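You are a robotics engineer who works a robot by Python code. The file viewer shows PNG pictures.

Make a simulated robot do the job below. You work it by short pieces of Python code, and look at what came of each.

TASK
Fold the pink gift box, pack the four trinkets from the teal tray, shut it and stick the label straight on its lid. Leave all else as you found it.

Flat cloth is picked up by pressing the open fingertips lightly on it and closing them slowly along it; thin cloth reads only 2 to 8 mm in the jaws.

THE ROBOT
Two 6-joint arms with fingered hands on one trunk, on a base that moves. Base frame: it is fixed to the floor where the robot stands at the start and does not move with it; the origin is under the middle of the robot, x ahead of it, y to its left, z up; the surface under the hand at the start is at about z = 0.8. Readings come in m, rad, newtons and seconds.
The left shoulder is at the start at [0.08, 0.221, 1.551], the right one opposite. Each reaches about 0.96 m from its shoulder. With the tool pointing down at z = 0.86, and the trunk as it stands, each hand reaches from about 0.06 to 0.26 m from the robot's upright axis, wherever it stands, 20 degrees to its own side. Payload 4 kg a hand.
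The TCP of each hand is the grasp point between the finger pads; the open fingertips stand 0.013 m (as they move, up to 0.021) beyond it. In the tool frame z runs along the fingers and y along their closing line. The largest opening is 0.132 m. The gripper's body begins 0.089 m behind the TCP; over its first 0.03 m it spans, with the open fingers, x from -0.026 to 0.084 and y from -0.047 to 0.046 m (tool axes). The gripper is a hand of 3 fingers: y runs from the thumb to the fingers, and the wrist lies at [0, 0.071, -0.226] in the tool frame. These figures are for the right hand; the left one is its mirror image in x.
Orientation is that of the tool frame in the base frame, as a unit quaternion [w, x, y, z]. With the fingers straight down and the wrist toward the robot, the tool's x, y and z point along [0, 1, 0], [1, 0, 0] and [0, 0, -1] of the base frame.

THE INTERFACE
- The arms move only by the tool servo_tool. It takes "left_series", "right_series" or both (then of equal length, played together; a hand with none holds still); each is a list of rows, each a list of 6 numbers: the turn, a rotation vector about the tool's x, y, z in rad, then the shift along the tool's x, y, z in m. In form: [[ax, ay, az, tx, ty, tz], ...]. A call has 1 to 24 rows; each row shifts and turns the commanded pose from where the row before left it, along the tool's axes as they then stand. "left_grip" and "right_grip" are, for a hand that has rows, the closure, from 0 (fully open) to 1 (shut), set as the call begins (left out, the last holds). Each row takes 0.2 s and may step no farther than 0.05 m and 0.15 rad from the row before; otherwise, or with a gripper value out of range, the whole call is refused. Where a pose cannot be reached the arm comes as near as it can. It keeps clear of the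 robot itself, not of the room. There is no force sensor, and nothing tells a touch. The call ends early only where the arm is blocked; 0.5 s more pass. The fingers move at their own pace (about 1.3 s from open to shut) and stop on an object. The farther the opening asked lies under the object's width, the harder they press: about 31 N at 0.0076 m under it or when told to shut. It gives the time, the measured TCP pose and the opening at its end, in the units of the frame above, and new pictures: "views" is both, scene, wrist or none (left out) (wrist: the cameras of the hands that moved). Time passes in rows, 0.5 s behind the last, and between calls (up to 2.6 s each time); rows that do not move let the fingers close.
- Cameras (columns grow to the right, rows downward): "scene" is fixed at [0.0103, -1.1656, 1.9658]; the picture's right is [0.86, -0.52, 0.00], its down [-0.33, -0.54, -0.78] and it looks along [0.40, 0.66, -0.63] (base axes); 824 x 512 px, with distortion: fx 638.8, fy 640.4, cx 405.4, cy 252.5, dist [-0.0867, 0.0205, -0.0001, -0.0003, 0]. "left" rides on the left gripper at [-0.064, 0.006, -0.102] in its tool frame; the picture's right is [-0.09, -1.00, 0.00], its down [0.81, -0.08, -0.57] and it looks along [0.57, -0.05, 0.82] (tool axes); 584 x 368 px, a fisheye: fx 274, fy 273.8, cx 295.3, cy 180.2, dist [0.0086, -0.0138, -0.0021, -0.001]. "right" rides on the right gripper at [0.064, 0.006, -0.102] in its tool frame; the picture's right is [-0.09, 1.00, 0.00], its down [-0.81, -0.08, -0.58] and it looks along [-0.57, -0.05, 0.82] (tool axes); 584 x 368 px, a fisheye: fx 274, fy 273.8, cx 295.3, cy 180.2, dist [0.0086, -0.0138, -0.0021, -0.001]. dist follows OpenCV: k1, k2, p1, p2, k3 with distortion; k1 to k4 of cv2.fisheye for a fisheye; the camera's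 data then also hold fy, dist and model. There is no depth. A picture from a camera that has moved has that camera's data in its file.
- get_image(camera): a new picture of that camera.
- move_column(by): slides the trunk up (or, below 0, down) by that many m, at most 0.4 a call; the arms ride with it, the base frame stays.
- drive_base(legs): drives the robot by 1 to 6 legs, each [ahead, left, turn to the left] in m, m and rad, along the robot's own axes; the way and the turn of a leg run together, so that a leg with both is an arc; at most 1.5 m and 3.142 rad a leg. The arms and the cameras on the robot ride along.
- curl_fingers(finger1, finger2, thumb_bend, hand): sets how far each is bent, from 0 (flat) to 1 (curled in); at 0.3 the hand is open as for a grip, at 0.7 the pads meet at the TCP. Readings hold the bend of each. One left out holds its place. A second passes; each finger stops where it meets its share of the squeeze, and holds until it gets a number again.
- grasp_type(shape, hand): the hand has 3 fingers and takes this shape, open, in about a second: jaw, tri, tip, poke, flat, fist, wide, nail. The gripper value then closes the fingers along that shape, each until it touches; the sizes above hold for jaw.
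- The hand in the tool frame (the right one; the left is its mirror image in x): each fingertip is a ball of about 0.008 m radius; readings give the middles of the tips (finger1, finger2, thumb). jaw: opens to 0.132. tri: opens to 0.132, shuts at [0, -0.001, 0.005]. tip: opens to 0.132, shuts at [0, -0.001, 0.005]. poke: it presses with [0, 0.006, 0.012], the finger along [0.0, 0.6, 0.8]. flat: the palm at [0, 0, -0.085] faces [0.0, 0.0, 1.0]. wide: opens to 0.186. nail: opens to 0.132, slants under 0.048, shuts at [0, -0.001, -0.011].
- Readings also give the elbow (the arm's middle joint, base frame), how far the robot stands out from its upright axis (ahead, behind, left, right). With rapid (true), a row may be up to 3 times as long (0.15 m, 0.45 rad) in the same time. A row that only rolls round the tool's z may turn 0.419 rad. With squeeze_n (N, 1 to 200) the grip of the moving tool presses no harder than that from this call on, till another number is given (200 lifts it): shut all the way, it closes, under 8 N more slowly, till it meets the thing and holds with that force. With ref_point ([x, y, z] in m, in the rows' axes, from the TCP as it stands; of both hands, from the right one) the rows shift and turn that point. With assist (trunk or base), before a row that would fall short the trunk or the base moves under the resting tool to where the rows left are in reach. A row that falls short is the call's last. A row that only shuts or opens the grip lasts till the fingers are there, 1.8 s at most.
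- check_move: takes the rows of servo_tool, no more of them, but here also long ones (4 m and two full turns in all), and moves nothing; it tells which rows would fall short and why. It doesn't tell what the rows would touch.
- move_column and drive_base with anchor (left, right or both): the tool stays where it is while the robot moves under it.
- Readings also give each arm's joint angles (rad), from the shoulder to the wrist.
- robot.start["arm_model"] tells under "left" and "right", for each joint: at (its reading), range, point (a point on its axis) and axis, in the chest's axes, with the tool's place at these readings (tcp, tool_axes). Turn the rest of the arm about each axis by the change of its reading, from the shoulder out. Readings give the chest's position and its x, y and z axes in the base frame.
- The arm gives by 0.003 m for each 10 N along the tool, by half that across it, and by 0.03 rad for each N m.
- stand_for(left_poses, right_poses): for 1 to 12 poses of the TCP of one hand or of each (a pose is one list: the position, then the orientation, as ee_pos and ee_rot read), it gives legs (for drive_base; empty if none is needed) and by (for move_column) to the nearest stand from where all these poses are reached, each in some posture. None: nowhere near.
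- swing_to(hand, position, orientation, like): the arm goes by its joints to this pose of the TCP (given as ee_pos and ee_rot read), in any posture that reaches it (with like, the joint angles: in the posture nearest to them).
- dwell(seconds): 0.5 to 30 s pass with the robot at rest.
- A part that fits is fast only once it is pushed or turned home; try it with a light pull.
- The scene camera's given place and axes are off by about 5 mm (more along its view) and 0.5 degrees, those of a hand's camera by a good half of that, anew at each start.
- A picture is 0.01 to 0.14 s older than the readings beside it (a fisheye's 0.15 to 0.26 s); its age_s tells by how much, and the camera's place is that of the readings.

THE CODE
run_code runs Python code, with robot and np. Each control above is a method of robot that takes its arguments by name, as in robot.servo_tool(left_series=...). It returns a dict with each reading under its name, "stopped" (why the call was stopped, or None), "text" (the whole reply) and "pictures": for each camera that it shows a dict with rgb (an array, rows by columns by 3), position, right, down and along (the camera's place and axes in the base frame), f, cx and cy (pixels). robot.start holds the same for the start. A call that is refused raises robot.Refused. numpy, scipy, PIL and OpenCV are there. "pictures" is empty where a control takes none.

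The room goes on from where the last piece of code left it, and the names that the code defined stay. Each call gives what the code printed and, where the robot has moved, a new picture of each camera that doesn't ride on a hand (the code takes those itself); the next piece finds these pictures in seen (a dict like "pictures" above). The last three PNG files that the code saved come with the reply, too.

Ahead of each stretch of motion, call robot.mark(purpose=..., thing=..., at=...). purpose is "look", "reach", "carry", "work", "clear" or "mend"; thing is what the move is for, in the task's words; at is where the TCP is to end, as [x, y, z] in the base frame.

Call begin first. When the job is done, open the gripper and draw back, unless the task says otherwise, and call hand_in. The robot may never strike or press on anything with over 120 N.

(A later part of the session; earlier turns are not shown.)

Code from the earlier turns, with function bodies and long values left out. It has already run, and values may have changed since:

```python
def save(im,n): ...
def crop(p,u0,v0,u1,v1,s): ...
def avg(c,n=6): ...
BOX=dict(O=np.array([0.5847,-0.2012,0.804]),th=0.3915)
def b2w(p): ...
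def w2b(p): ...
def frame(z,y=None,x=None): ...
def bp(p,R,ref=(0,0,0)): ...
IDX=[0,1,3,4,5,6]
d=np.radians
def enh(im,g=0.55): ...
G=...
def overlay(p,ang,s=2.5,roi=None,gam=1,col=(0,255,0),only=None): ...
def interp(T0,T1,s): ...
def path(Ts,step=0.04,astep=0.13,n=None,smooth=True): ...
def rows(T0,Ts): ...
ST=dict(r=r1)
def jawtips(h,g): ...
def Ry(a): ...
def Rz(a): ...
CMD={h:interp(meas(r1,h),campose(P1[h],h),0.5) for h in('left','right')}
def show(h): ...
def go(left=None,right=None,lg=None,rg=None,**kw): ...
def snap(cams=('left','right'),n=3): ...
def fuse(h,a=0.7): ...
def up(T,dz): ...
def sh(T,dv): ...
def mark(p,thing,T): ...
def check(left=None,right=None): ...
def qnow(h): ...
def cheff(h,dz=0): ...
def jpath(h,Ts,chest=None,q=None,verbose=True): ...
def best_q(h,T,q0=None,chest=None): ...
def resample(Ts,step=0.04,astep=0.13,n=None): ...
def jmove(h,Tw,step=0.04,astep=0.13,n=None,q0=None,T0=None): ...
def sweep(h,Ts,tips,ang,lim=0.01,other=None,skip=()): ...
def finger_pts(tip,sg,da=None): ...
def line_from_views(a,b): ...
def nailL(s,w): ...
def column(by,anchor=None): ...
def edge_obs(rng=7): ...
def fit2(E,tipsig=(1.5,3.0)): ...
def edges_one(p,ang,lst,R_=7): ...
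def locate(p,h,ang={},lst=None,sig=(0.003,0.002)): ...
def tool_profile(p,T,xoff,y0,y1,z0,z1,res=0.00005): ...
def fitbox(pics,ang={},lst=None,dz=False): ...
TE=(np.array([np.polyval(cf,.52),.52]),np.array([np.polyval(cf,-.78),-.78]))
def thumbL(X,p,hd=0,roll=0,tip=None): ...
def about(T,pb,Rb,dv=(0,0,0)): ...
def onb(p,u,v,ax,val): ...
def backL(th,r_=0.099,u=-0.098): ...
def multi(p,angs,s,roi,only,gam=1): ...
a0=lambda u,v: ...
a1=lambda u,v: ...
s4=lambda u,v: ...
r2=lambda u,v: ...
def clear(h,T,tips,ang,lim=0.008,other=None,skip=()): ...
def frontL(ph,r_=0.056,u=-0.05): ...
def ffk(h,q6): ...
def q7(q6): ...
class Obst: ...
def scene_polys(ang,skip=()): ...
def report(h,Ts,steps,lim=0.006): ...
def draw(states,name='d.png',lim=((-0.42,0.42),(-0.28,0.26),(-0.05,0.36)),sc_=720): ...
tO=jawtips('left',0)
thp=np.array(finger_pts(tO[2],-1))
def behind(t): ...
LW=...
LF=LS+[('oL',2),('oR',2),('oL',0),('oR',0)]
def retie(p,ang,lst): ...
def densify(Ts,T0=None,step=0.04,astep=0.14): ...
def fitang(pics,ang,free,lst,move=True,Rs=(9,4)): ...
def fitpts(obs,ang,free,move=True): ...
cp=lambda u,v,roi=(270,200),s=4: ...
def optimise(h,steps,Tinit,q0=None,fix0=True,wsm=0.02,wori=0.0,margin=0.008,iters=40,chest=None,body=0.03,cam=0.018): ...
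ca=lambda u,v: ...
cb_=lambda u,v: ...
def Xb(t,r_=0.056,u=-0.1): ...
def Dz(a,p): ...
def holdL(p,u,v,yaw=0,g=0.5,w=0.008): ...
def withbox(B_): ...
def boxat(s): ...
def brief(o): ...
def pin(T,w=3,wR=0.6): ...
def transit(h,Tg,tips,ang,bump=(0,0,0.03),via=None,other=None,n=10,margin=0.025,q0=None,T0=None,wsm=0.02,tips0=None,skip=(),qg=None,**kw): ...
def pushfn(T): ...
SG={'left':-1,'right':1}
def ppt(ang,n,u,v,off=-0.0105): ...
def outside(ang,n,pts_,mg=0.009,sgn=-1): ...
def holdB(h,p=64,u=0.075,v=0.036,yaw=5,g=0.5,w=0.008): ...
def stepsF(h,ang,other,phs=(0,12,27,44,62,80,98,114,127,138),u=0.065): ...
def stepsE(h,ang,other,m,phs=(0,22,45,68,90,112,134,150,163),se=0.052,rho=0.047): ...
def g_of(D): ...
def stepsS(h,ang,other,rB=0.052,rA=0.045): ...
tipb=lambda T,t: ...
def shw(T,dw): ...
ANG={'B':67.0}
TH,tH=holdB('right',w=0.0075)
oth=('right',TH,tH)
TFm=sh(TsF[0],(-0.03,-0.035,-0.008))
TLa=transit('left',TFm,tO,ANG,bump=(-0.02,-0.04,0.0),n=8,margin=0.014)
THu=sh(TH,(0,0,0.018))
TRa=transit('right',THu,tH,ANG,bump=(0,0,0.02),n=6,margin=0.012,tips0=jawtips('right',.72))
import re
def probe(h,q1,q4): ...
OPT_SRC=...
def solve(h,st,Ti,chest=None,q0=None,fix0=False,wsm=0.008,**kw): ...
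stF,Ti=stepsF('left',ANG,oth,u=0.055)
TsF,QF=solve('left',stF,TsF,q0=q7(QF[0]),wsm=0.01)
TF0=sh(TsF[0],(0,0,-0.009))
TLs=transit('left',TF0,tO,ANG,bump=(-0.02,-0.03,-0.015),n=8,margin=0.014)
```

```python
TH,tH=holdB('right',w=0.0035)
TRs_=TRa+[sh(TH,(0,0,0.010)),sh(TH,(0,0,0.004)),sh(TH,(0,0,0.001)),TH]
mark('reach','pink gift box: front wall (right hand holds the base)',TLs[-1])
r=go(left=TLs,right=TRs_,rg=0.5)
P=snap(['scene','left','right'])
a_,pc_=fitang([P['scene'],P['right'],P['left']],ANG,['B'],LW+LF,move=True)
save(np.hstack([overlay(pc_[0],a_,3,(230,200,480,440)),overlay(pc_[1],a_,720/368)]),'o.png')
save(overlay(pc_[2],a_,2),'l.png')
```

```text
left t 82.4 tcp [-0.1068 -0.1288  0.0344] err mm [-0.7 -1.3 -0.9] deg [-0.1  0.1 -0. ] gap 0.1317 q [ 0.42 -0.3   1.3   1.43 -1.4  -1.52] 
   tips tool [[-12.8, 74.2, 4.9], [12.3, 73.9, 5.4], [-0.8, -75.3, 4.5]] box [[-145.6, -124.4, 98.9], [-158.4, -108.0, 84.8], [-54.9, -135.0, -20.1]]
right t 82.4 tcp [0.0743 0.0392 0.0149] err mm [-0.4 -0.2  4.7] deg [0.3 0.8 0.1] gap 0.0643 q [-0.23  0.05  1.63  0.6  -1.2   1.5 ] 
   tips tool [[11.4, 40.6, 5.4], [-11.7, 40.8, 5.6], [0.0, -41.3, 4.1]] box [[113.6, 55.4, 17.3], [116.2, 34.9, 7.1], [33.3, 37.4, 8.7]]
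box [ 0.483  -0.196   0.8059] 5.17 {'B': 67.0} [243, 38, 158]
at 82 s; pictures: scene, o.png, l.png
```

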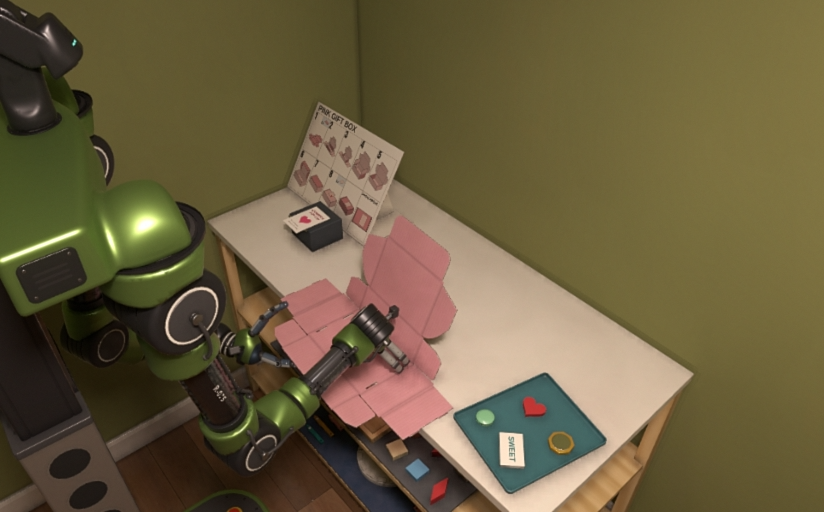

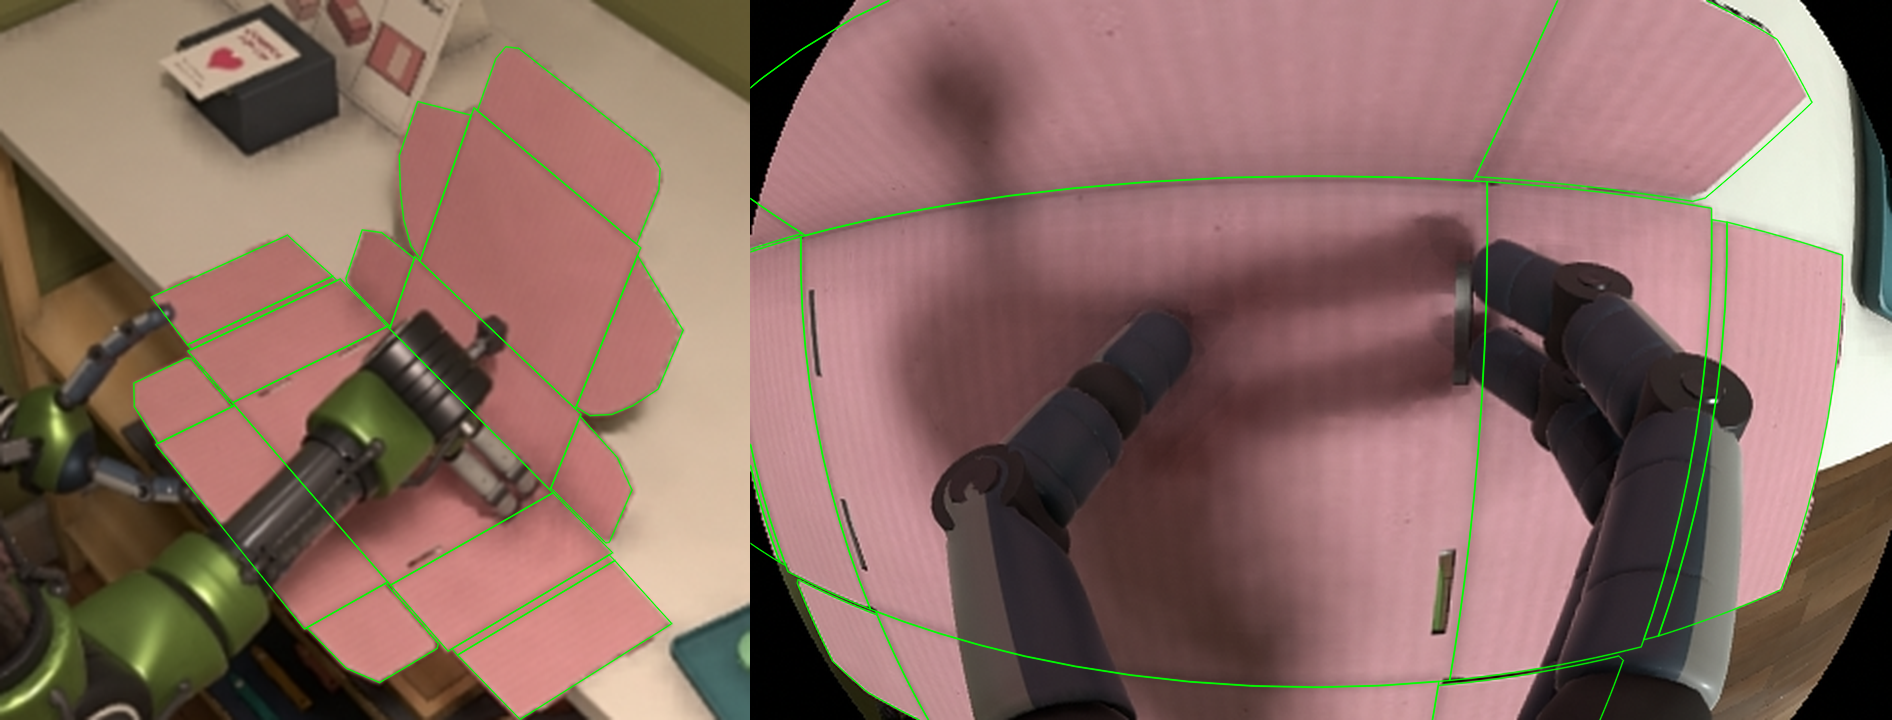

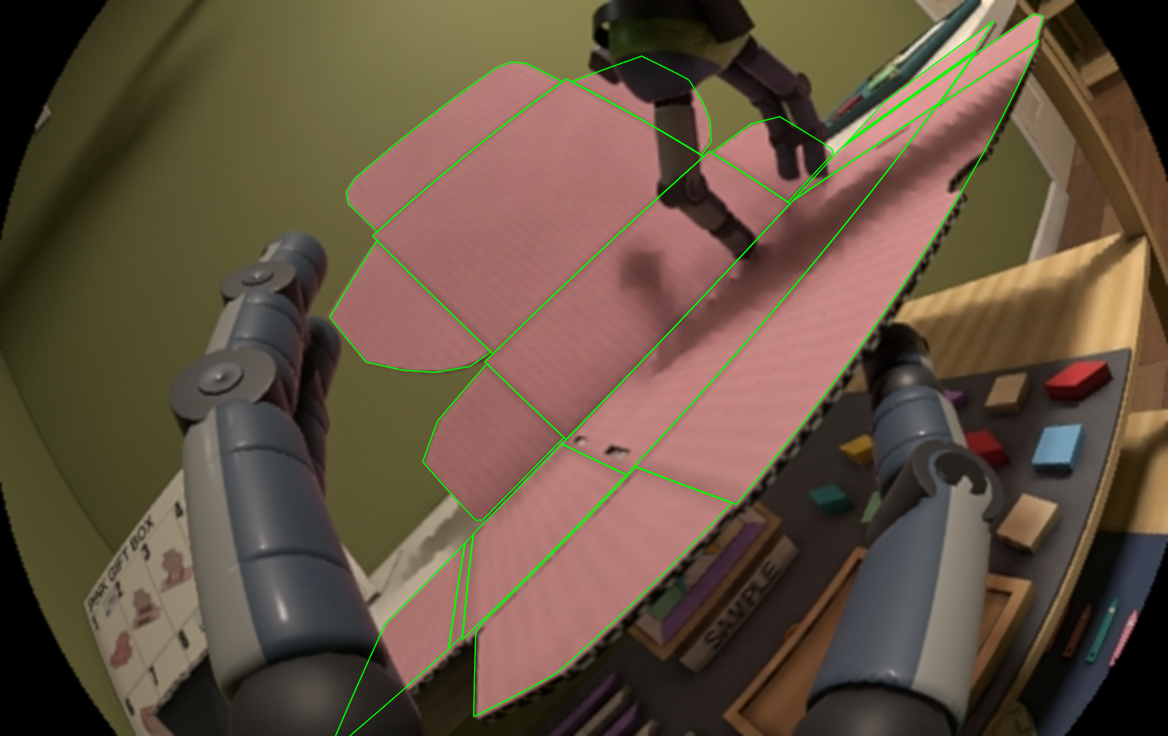

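```python
TRh_=about(CMD['right'],[0.116,0.035,0.007],Ry(-1.5),(0,0,-0.002))
Ts=[interp(CMD['left'],TsF[0],0.5)]+TsF[:-1]+[interp(TsF[-2],TsF[-1],0.65),TsF[-1]]
mark('work','pink gift box: fold the front wall',Ts[-1])
r=go(left=Ts,right=[TRh_]*len(Ts))
P=snap(['scene','left','right'])
a_,pc_=fitang([P['scene'],P['right'],P['left']],dict(ANG,F=138),['B','F','eFL','eFR'],LW+LF,move=True)
save(np.hstack([overlay(pc_[0],a_,3,(230,200,480,440)),overlay(pc_[1],a_,720/368)]),'o.png')
save(overlay(pc_[2],a_,2),'l.png')
```

```text
left t 85.5 tcp [-0.0991 -0.0487  0.1023] err mm [-1.7 -6.1 -3.6] deg [-1.   0.8 -0.8] gap 0.1318 q [ 0.29 -0.19  1.44  1.38 -1.32 -1.42] 
   tips tool [[-12.8, 74.2, 4.9], [12.3, 73.9, 5.4], [0.1, -76.6, 3.8]] box [[-129.6, -50.8, 171.2], [-142.7, -31.9, 161.1], [-54.9, -50.3, 39.6]]
right t 85.5 tcp [0.0742 0.0476 0.0287] err mm [-2.8  8.2 21.5] deg [ 2.1  2.9 -1.3] gap 0.0643 q [-0.23  0.05  1.65  0.59 -1.18  1.52] 
   tips tool [[11.4, 40.6, 5.4], [-10.9, 39.2, 4.5], [0.4, -41.0, 4.2]] box [[113.9, 62.5, 31.2], [114.1, 42.3, 21.6], [33.3, 47.5, 23.0]]
box [ 0.4794 -0.2036  0.8059] 6.03 {'B': 47.9, 'F': 141.0, 'eFL': -43.2, 'eFR': -12.8} [62, 19, 37]
at 86 s; pictures: scene, o.png, l.png
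```

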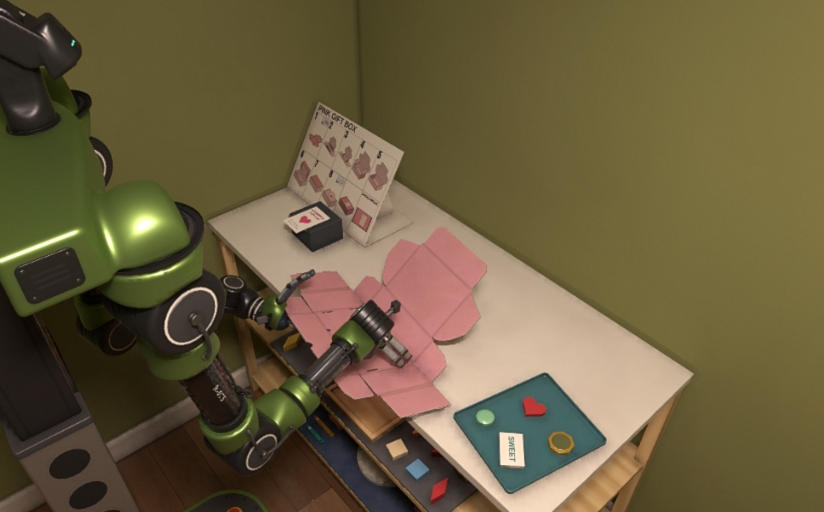

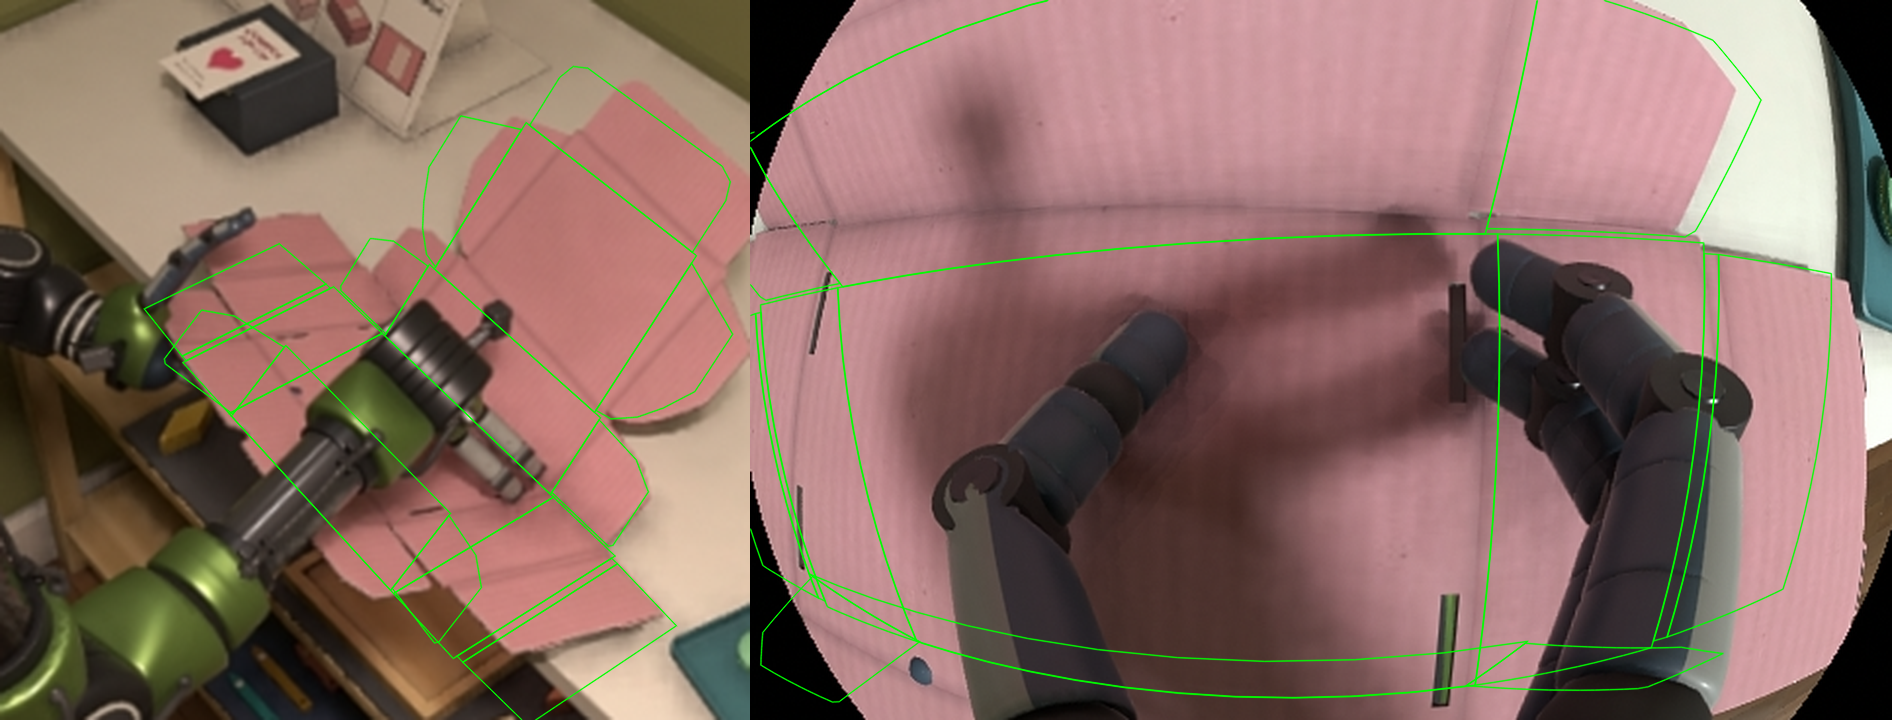

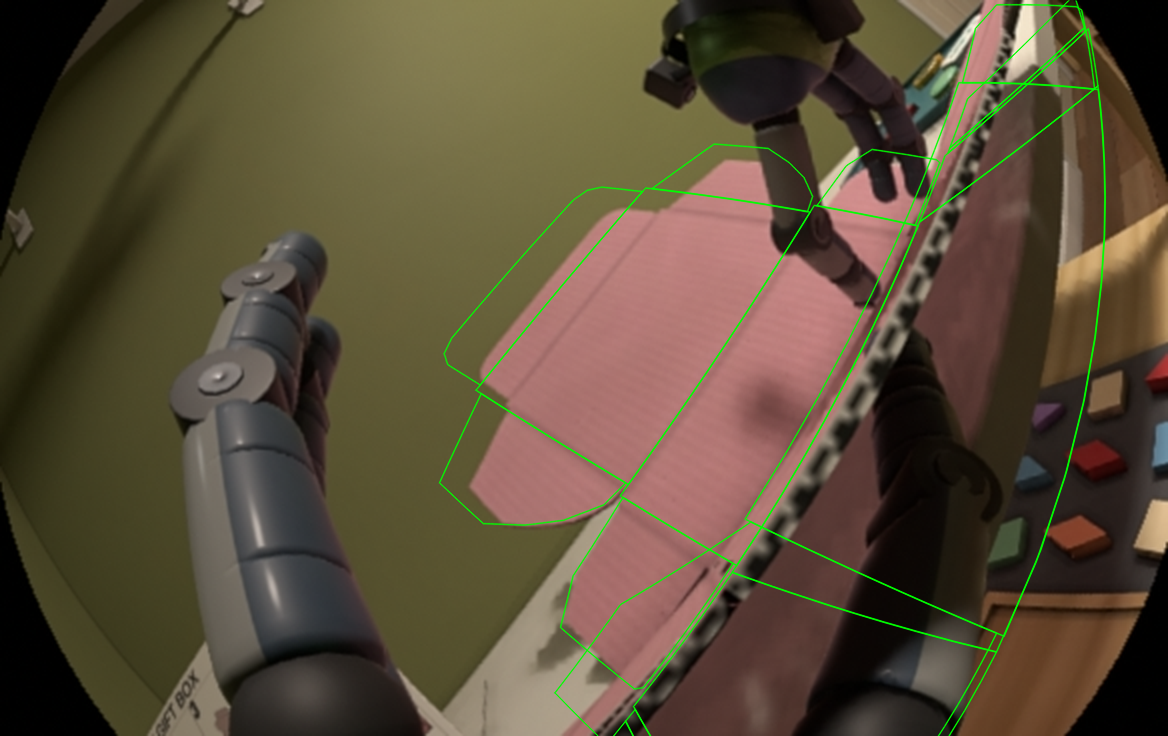

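```python
print(ST['r']['text'])
S_=avg('scene',8)
save(crop(S_,270,220,490,430,6),'s.png')
save(enh(crop(P['right'],0,0,584,368,2.6),0.85),'r.png')
save(enh(crop(P['left'],0,0,584,368,2.6),0.7),'l.png')
```

```text
t: 85.5
left_ee_pos: [0.4256, -0.1017, 0.9082]
left_ee_rot: [0.808, 0.437, 0.348, 0.185]
left_finger_gap: 0.1318
left_shape: jaw
left_bend: [0.3, 0.3, 0.29]
left_fingertips: [[-0.0128, 0.0742, 0.0049], [0.0123, 0.0739, 0.0054], [0.0001, -0.0766, 0.0038]]
left_joint angles: [0.288, -0.192, 0.0, 1.438, 1.384, -1.319, -1.422]
left_elbow: [-0.021, -0.0634, 1.026]
right_ee_pos: [0.5371, -0.2656, 0.8346]
right_ee_rot: [0.007, 0.968, 0.078, 0.24]
right_finger_gap: 0.0643
right_shape: jaw
right_bend: [0.5, 0.51, 0.5]
right_fingertips: [[0.0114, 0.0406, 0.0054], [-0.0109, 0.0392, 0.0045], [0.0004, -0.041, 0.0042]]
right_joint angles: [-0.232, 0.054, 0.0, 1.646, 0.593, -1.18, 1.515]
right_elbow: [0.1234, -0.4641, 1.0314]
left joints allow a turn about the tool's z of: [1.222, -1.222]
right joints allow a turn about the tool's z of: [1.047, -4.887]
trunk travel left (down, up): [-0.655, 0.185]
robot x, y, heading: [-0.042, -0.2757, 0.131]
stands out: [0.6, 0.29, 0.356, 0.307]
chest position: [-0.043, -0.2768, 1.4021]
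chest axes: [[0.9911, 0.1333, 0.0012], [-0.1333, 0.9911, -0.0002], [-0.0012, 0.0001, 1.0]]
at 86 s; pictures: s.png, r.png, l.png
```

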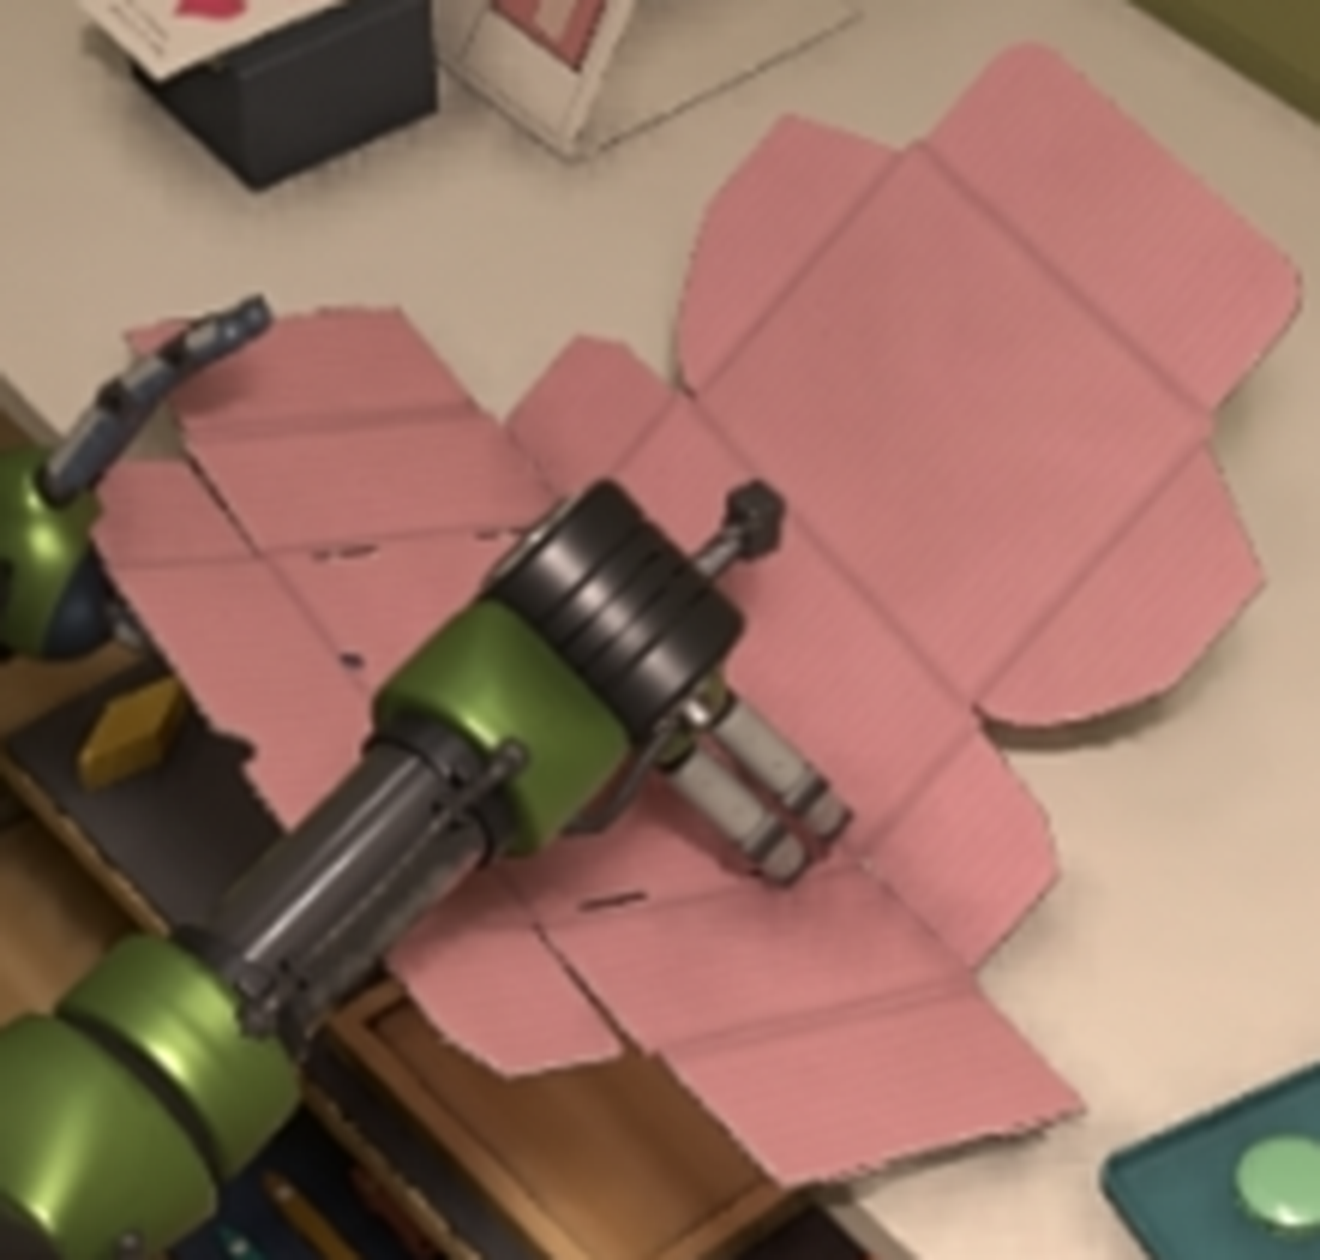

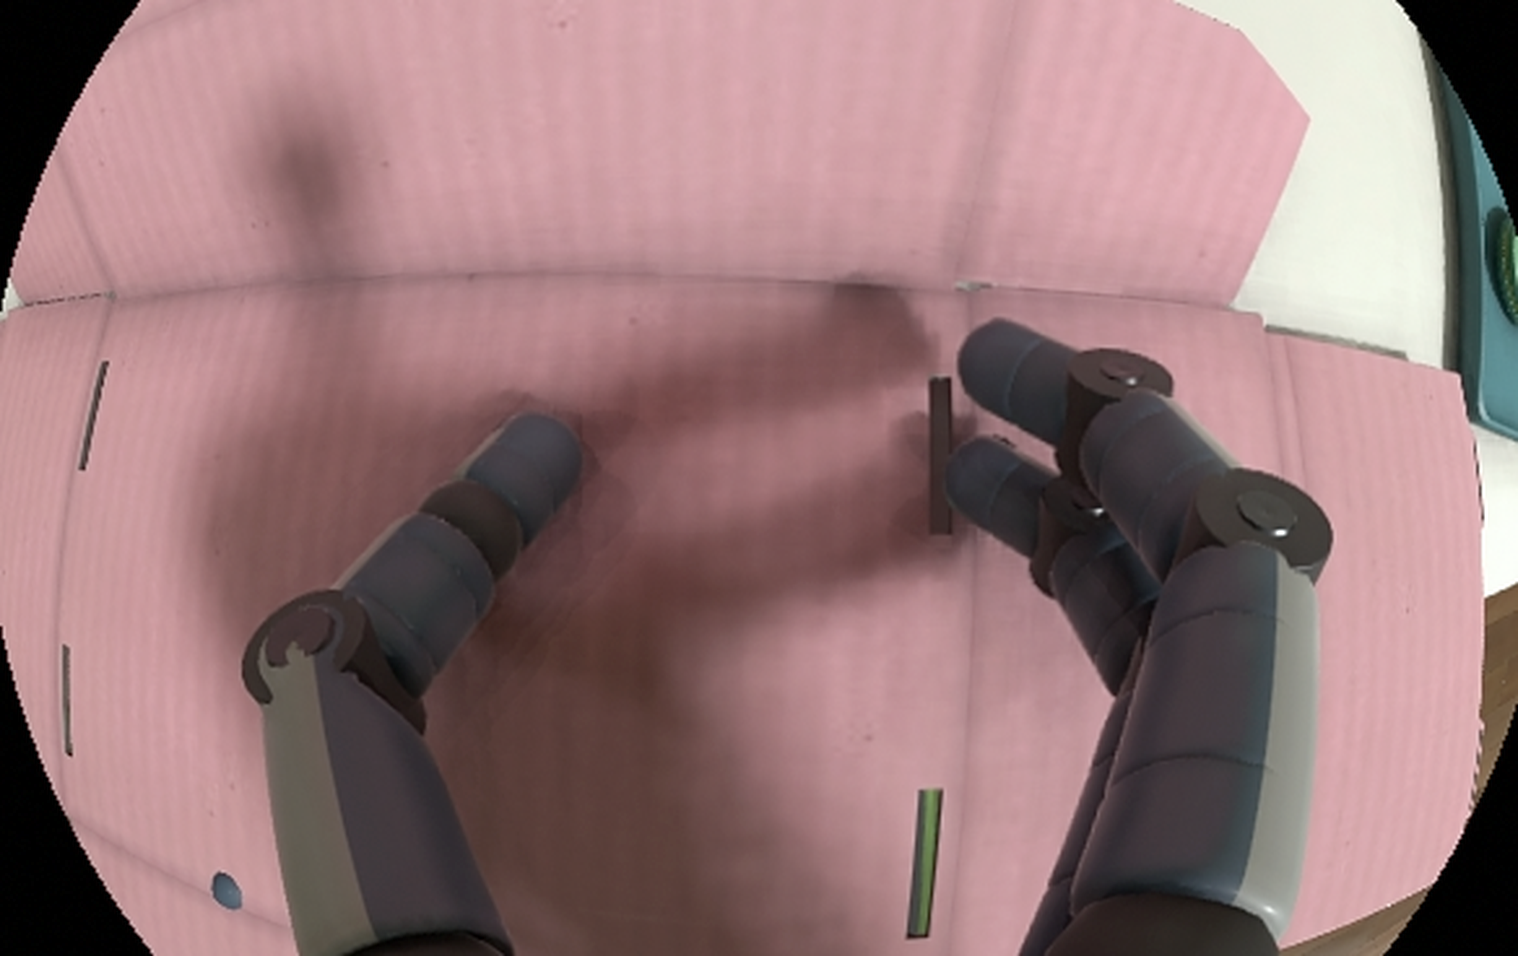

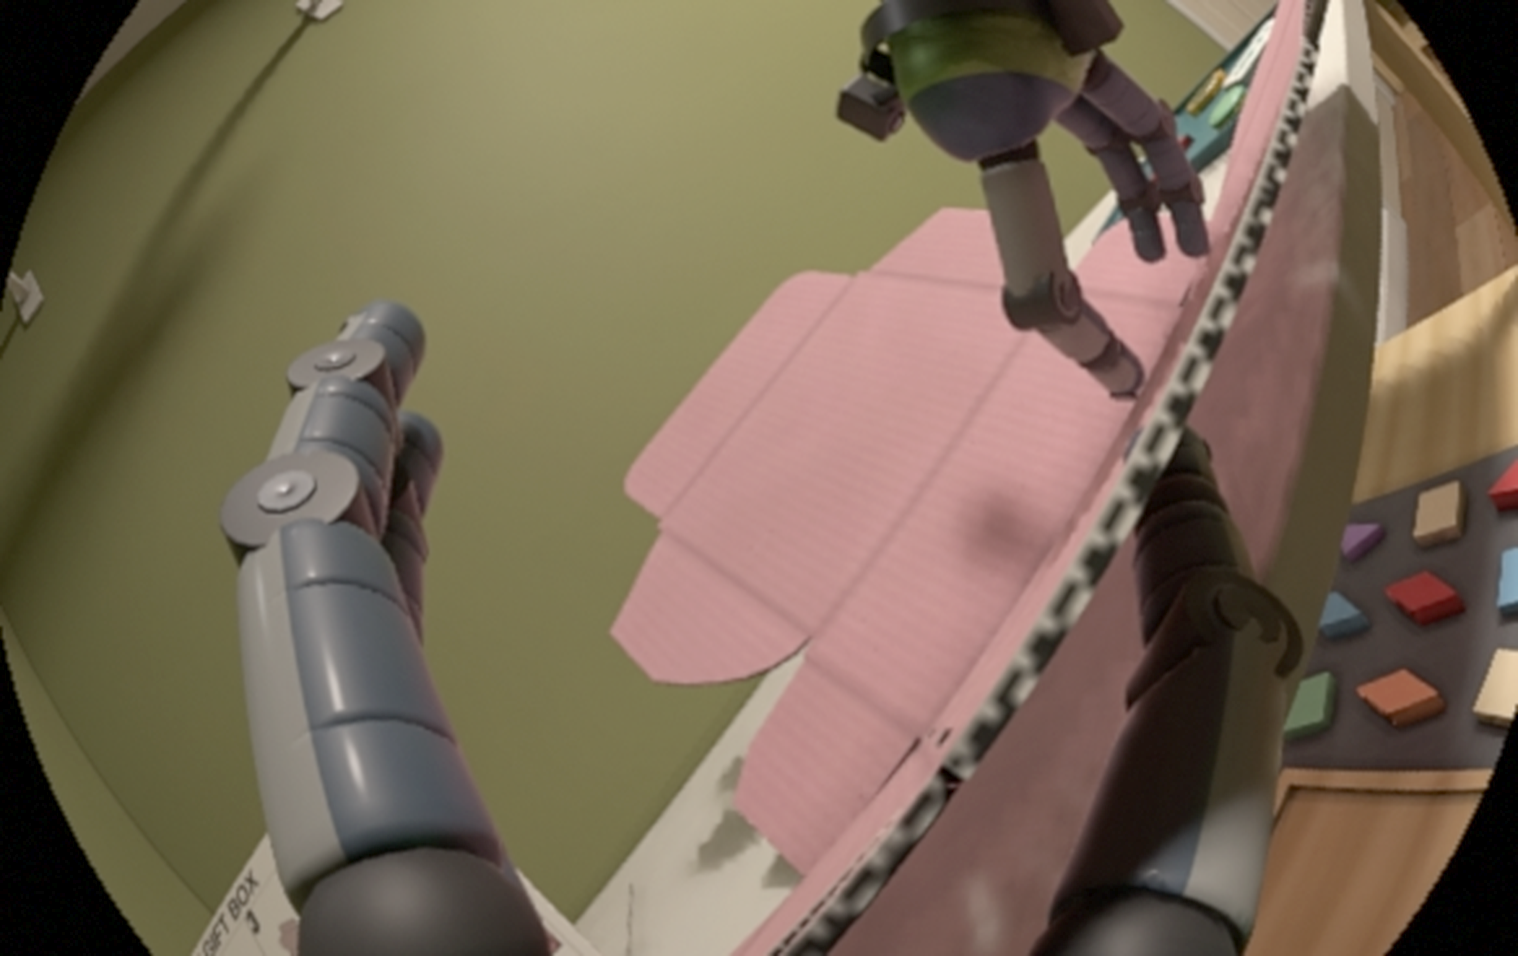

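```python
BOX['O']=np.array([0.483,-0.1965,0.8059]);BOX['th']=np.radians(5.1)
def attip(T,t,X): T=T.copy();T[:3,3]+=b2w(X)-(T[:3,:3]@t+T[:3,3]);return T
print(tipb(CMD['left'],tO[2]))
Xs=[(-0.055,-0.050,0.034),(-0.055,-0.057,0.02),(-0.055,-0.066,0.004),(-0.055,-0.078,-0.012),(-0.055,-0.10,-0.022),(-0.053,-0.135,-0.02)]
Ts=[attip(interp(CMD['left'],TsF[0],(i+1)/6),tO[2],X) for i,X in enumerate(Xs)]
print(brief(sweep('left',Ts,tO,ANG,0.01)))
mark('mend','pink gift box: let the blank down flat again',Ts[-1])
r=go(left=Ts);show('right')
P=snap(['scene','left','right'])
a_,pc_=fitang([P['scene'],P['right'],P['left']],ANG,['B','F','eFL','eFR','oL','oR'],LW+LF,move=True,Rs=(14,9,4))
save(np.hstack([overlay(pc_[0],a_,3,(230,200,480,440)),overlay(pc_[1],a_,720/368)]),'o.png')
save(overlay(pc_[2],a_,2),'l.png')
```

```text
[-0.0534 -0.0423  0.0453]
eFL:palm=-25@2 base:th_2=-7@2 F:th_0=-11@2
left t 88.5 tcp [-0.1052 -0.1296  0.0337] err mm [-1.2 -0.5 -1.1] deg [ 0.1  0.4 -0.4] gap 0.1318 q [ 0.43 -0.3   1.3   1.42 -1.4  -1.53] 
   tips tool [[-12.8, 74.2, 4.9], [12.3, 73.9, 5.4], [-0.8, -74.6, 3.6]] box [[-143.7, -125.0, 98.4], [-156.4, -108.4, 84.5], [-54.6, -136.6, -20.8]]
right t 88.5 tcp [0.077  0.0413 0.0147] err mm [0.6 1.8 7.5] deg [ 0.5  1.6 -0.3] gap 0.0713 q [-0.23  0.05  1.62  0.58 -1.19  1.51] 
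   tips tool [[11.6, 40.1, 6.3], [-12.0, 40.9, 4.7], [0.2, -47.9, 3.4]] box [[115.8, 57.6, 17.0], [119.0, 35.9, 8.2], [29.4, 39.2, 8.3]]
box [ 0.4832 -0.1777  0.8059] 3.64 {'B': 60.7, 'F': 2.7, 'eFL': 0.9, 'eFR': 0.2, 'oL': 0.5, 'oR': 0.2} [229, 34, 176]
at 89 s; pictures: scene, o.png, l.png
```

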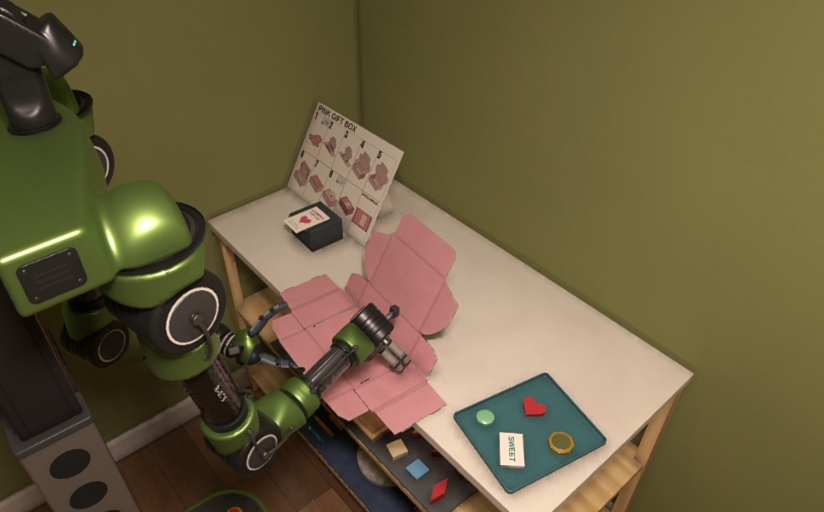

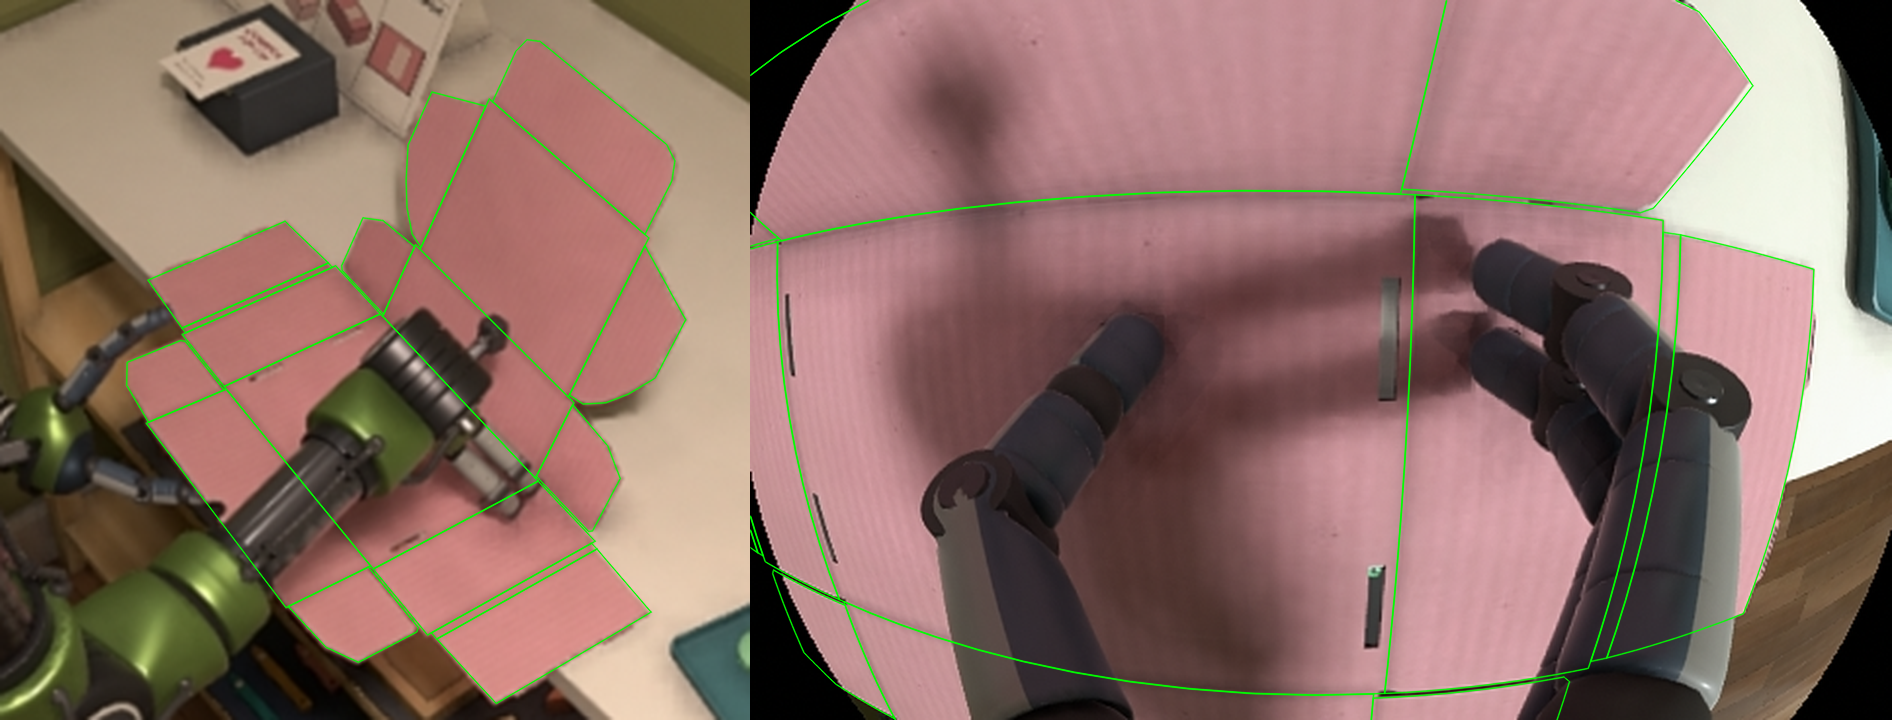

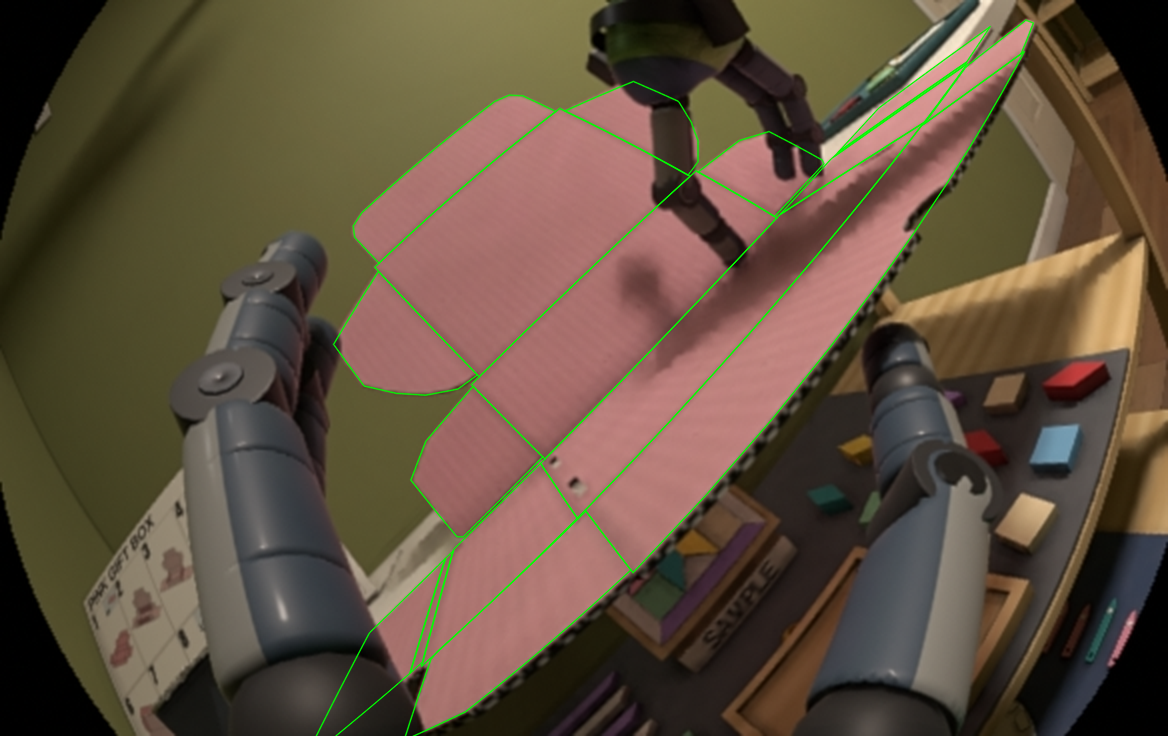

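```python
a_,pc_=fitang([P['scene'],P['right'],P['left']],dict(B=60.7,F=2.5),['B','F'],LW+LF,move=True,Rs=(5,3))
ANG={'B':float(a_['B'])}
print('edge',w2b([np.r_[t,0.8] for t in TE]).round(3))
TH,tH=holdB('right',p=90,u=0.028,v=0.008,yaw=0,w=0.0075);oth=('right',TH,tH)
print(w2b(tH@TH[:3,:3].T+TH[:3,3]).round(4),best_q('right',TH)[IDX].round(2))
print(brief(sweep('right',[TH]*4,tH,[dict(ANG,F=f) for f in (100,120,135,142)],0.02,skip=('base',))))
def stepsF(h,ang,other,phs=(0,12,27,44,62,80,98,114,127,138),u=0.065,r_=0.061):
    s=SG[h];t=jawtips(h,0);st=[];Ti=[]
    for ph in phs:
        a=dict(ang,F=ph);X=ppt(a,'F',s*u,-G['b']-r_)
        st.append(dict(tips=t,ang=a,other=other,goals=[(t[2],X,2)],fn=outside(a,'F',thp[:3],0.0115),touch={('th_tip','F'):0,('th_2','F'):0,('th_1','F'):0.002,('th','eF'):0.003}))
        p=np.interp(ph,[0,138],[-18,25]);Ti.append(bp(X,Rz(s*45)@frame([0,np.cos(d(p)),-np.sin(d(p))],y=[0,0,1]),t[2]))
    return st,Ti
stF,Ti=stepsF('left',ANG,oth,u=0.055);TsF,QF=solve('left',stF,[attip(T,tO[2],s_['goals'][0][1]) for T,s_ in zip(TsF,stF)],q0=qnow('left'),fix0=True,wsm=0.01);print(QF[[0,4,9]].round(2))
T0=CMD['right'];THu=sh(TH,(0,0,0.007))
TRs_=[sh(T0,(0,0,0.009)),sh(interp(T0,THu,0.15),(0,0,0.014))]+[sh(interp(T0,THu,s),(0,0,z)) for s,z in ((0.42,0.012),(0.7,0.008),(0.92,0.003),(1,0))]
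print(brief(sweep('right',TRs_[1:],tH,ANG,0.012)))
TLs=path([CMD['left'],sh(TsF[0],(0,0,-0.006))],n=4)
print(robot.check_move(left_series=rows(CMD['left'],TLs+TsF))['text'])
mark('mend','pink gift box: hold the base nearer the front wall',TRs_[-1])
r=go(left=TLs,right=TRs_)
```

```text
box [ 0.483  -0.1777  0.8059] 3.59 {'B': 60.5, 'F': 2.2} [227, 35, 179]
edge [[-0.705 -0.1   -0.006]
 [ 0.605  0.023 -0.006]]
[[ 0.0695  0.026   0.0075]
 [ 0.0695  0.002   0.0075]
 [-0.0135  0.014   0.0075]] [-0.31  0.27  1.41  0.66 -1.4   1.93]
table:f1_tip=1@0 F:f2_1=11@3
cost 0.00000 goal err 0.0001 q end [ 0.34 -0.16  1.39  1.44 -1.34 -1.44] margin 0.50 max turn 0.05
    F:th_tip=2@2
[[ 0.53 -0.34  1.31  1.46 -1.43 -1.53]
 [ 0.48 -0.29  1.38  1.54 -1.5  -1.51]
 [ 0.34 -0.16  1.39  1.44 -1.34 -1.44]]
base:f2_tip=6@4 oR:f2_tip=9@0 table:f2_tip=8@4
every row is in reach
left fingertips at the last pose, as now bent (base frame): [[0.426, -0.045, 0.98], [0.442, -0.03, 0.97], [0.44, -0.125, 0.855]]
left t 91.1 tcp [-0.1097 -0.1398  0.0341] err mm [-0.6 -0.4 -1.4] deg [ 0.1  0.4 -0.1] gap 0.1318 q [ 0.52 -0.33  1.28  1.47 -1.42 -1.55] 
   tips tool [[-12.8, 74.2, 4.9], [12.3, 73.9, 5.4], [-0.8, -74.6, 3.6]] box [[-151.8, -141.0, 96.8], [-165.8, -126.2, 82.2], [-55.9, -139.4, -17.7]]
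right t 91.1 tcp [0.0293 0.0145 0.0187] err mm [ 0.9  0.5 -0.3] deg [-0.   0.1 -0. ] gap 0.0667 q [-0.32  0.27  1.41  0.64 -1.42  1.95] 
   tips tool [[11.6, 40.1, 6.3], [-12.0, 40.9, 4.7], [0.0, -42.4, 4.9]] box [[69.5, 26.1, 12.8], [70.2, 2.5, 14.4], [-13.0, 14.5, 13.4]]
at 91 s; pictures: scene
```

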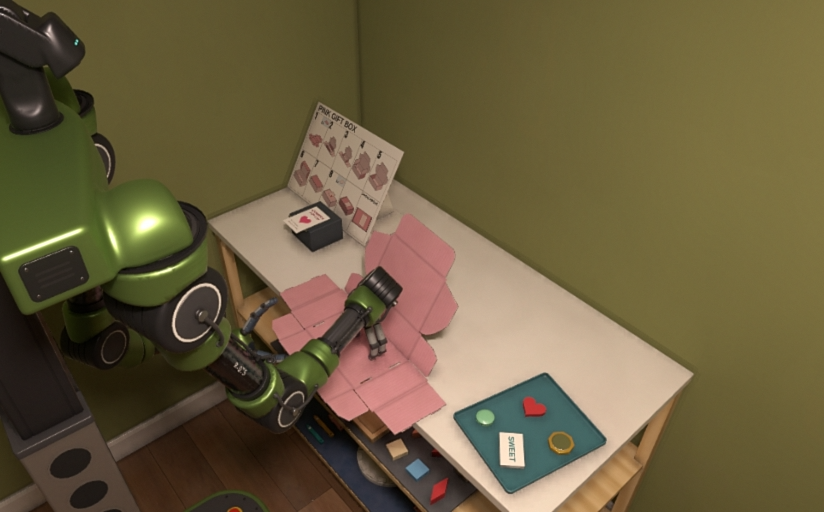

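```python
T0=CMD['right']
TRs_=[sh(T0,(0,-0.004,-0.005)),sh(T0,(0,-0.004,-0.011)),sh(T0,(0,-0.004,-0.0155))]
TLs=[CMD['left']]*2+[interp(CMD['left'],TsF[0],0.7)]+TsF[1:5]
mark('work','pink gift box: fold the front wall',TLs[-1])
r=go(left=TLs,right=TRs_)
P=snap(['scene','left','right'])
Bs=dict(BOX)
a_,pc_=fitang([P['scene'],P['right'],P['left']],dict(ANG,F=62),['B','F'],LW+LF,move=True)
save(np.hstack([overlay(pc_[0],a_,3,(230,200,480,440)),overlay(pc_[1],a_,720/368)]),'o.png')
save(overlay(pc_[2],a_,2),'l.png')
```

```text
left t 93.1 tcp [-0.1117 -0.1193  0.0977] err mm [-0.2 -0.  -0.6] deg [-0.3  0.7 -0.3] gap 0.1318 q [ 0.48 -0.3   1.38  1.54 -1.5  -1.51] 
   tips tool [[-12.8, 74.2, 4.9], [12.3, 73.9, 5.4], [0.2, -75.5, 4.3]] box [[-156.3, -125.2, 158.2], [-168.6, -107.5, 145.2], [-55.3, -115.4, 47.4]]
right t 93.1 tcp [0.0292 0.0116 0.0101] err mm [0.8 1.6 6.6] deg [ 0.3 -0.  -0.4] gap 0.0655 q [-0.32  0.27  1.39  0.64 -1.39  1.94] 
   tips tool [[11.7, 40.6, 4.7], [-12.0, 40.9, 4.7], [0.2, -42.3, 3.6]] box [[70.0, 23.1, 5.9], [70.1, -0.6, 5.9], [-13.0, 12.1, 6.0]]
box [ 0.4845 -0.1774  0.8059] 3.04 {'B': 60.5, 'F': 58.8} [224, 41, 79]
at 93 s; pictures: scene, o.png, l.png
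```

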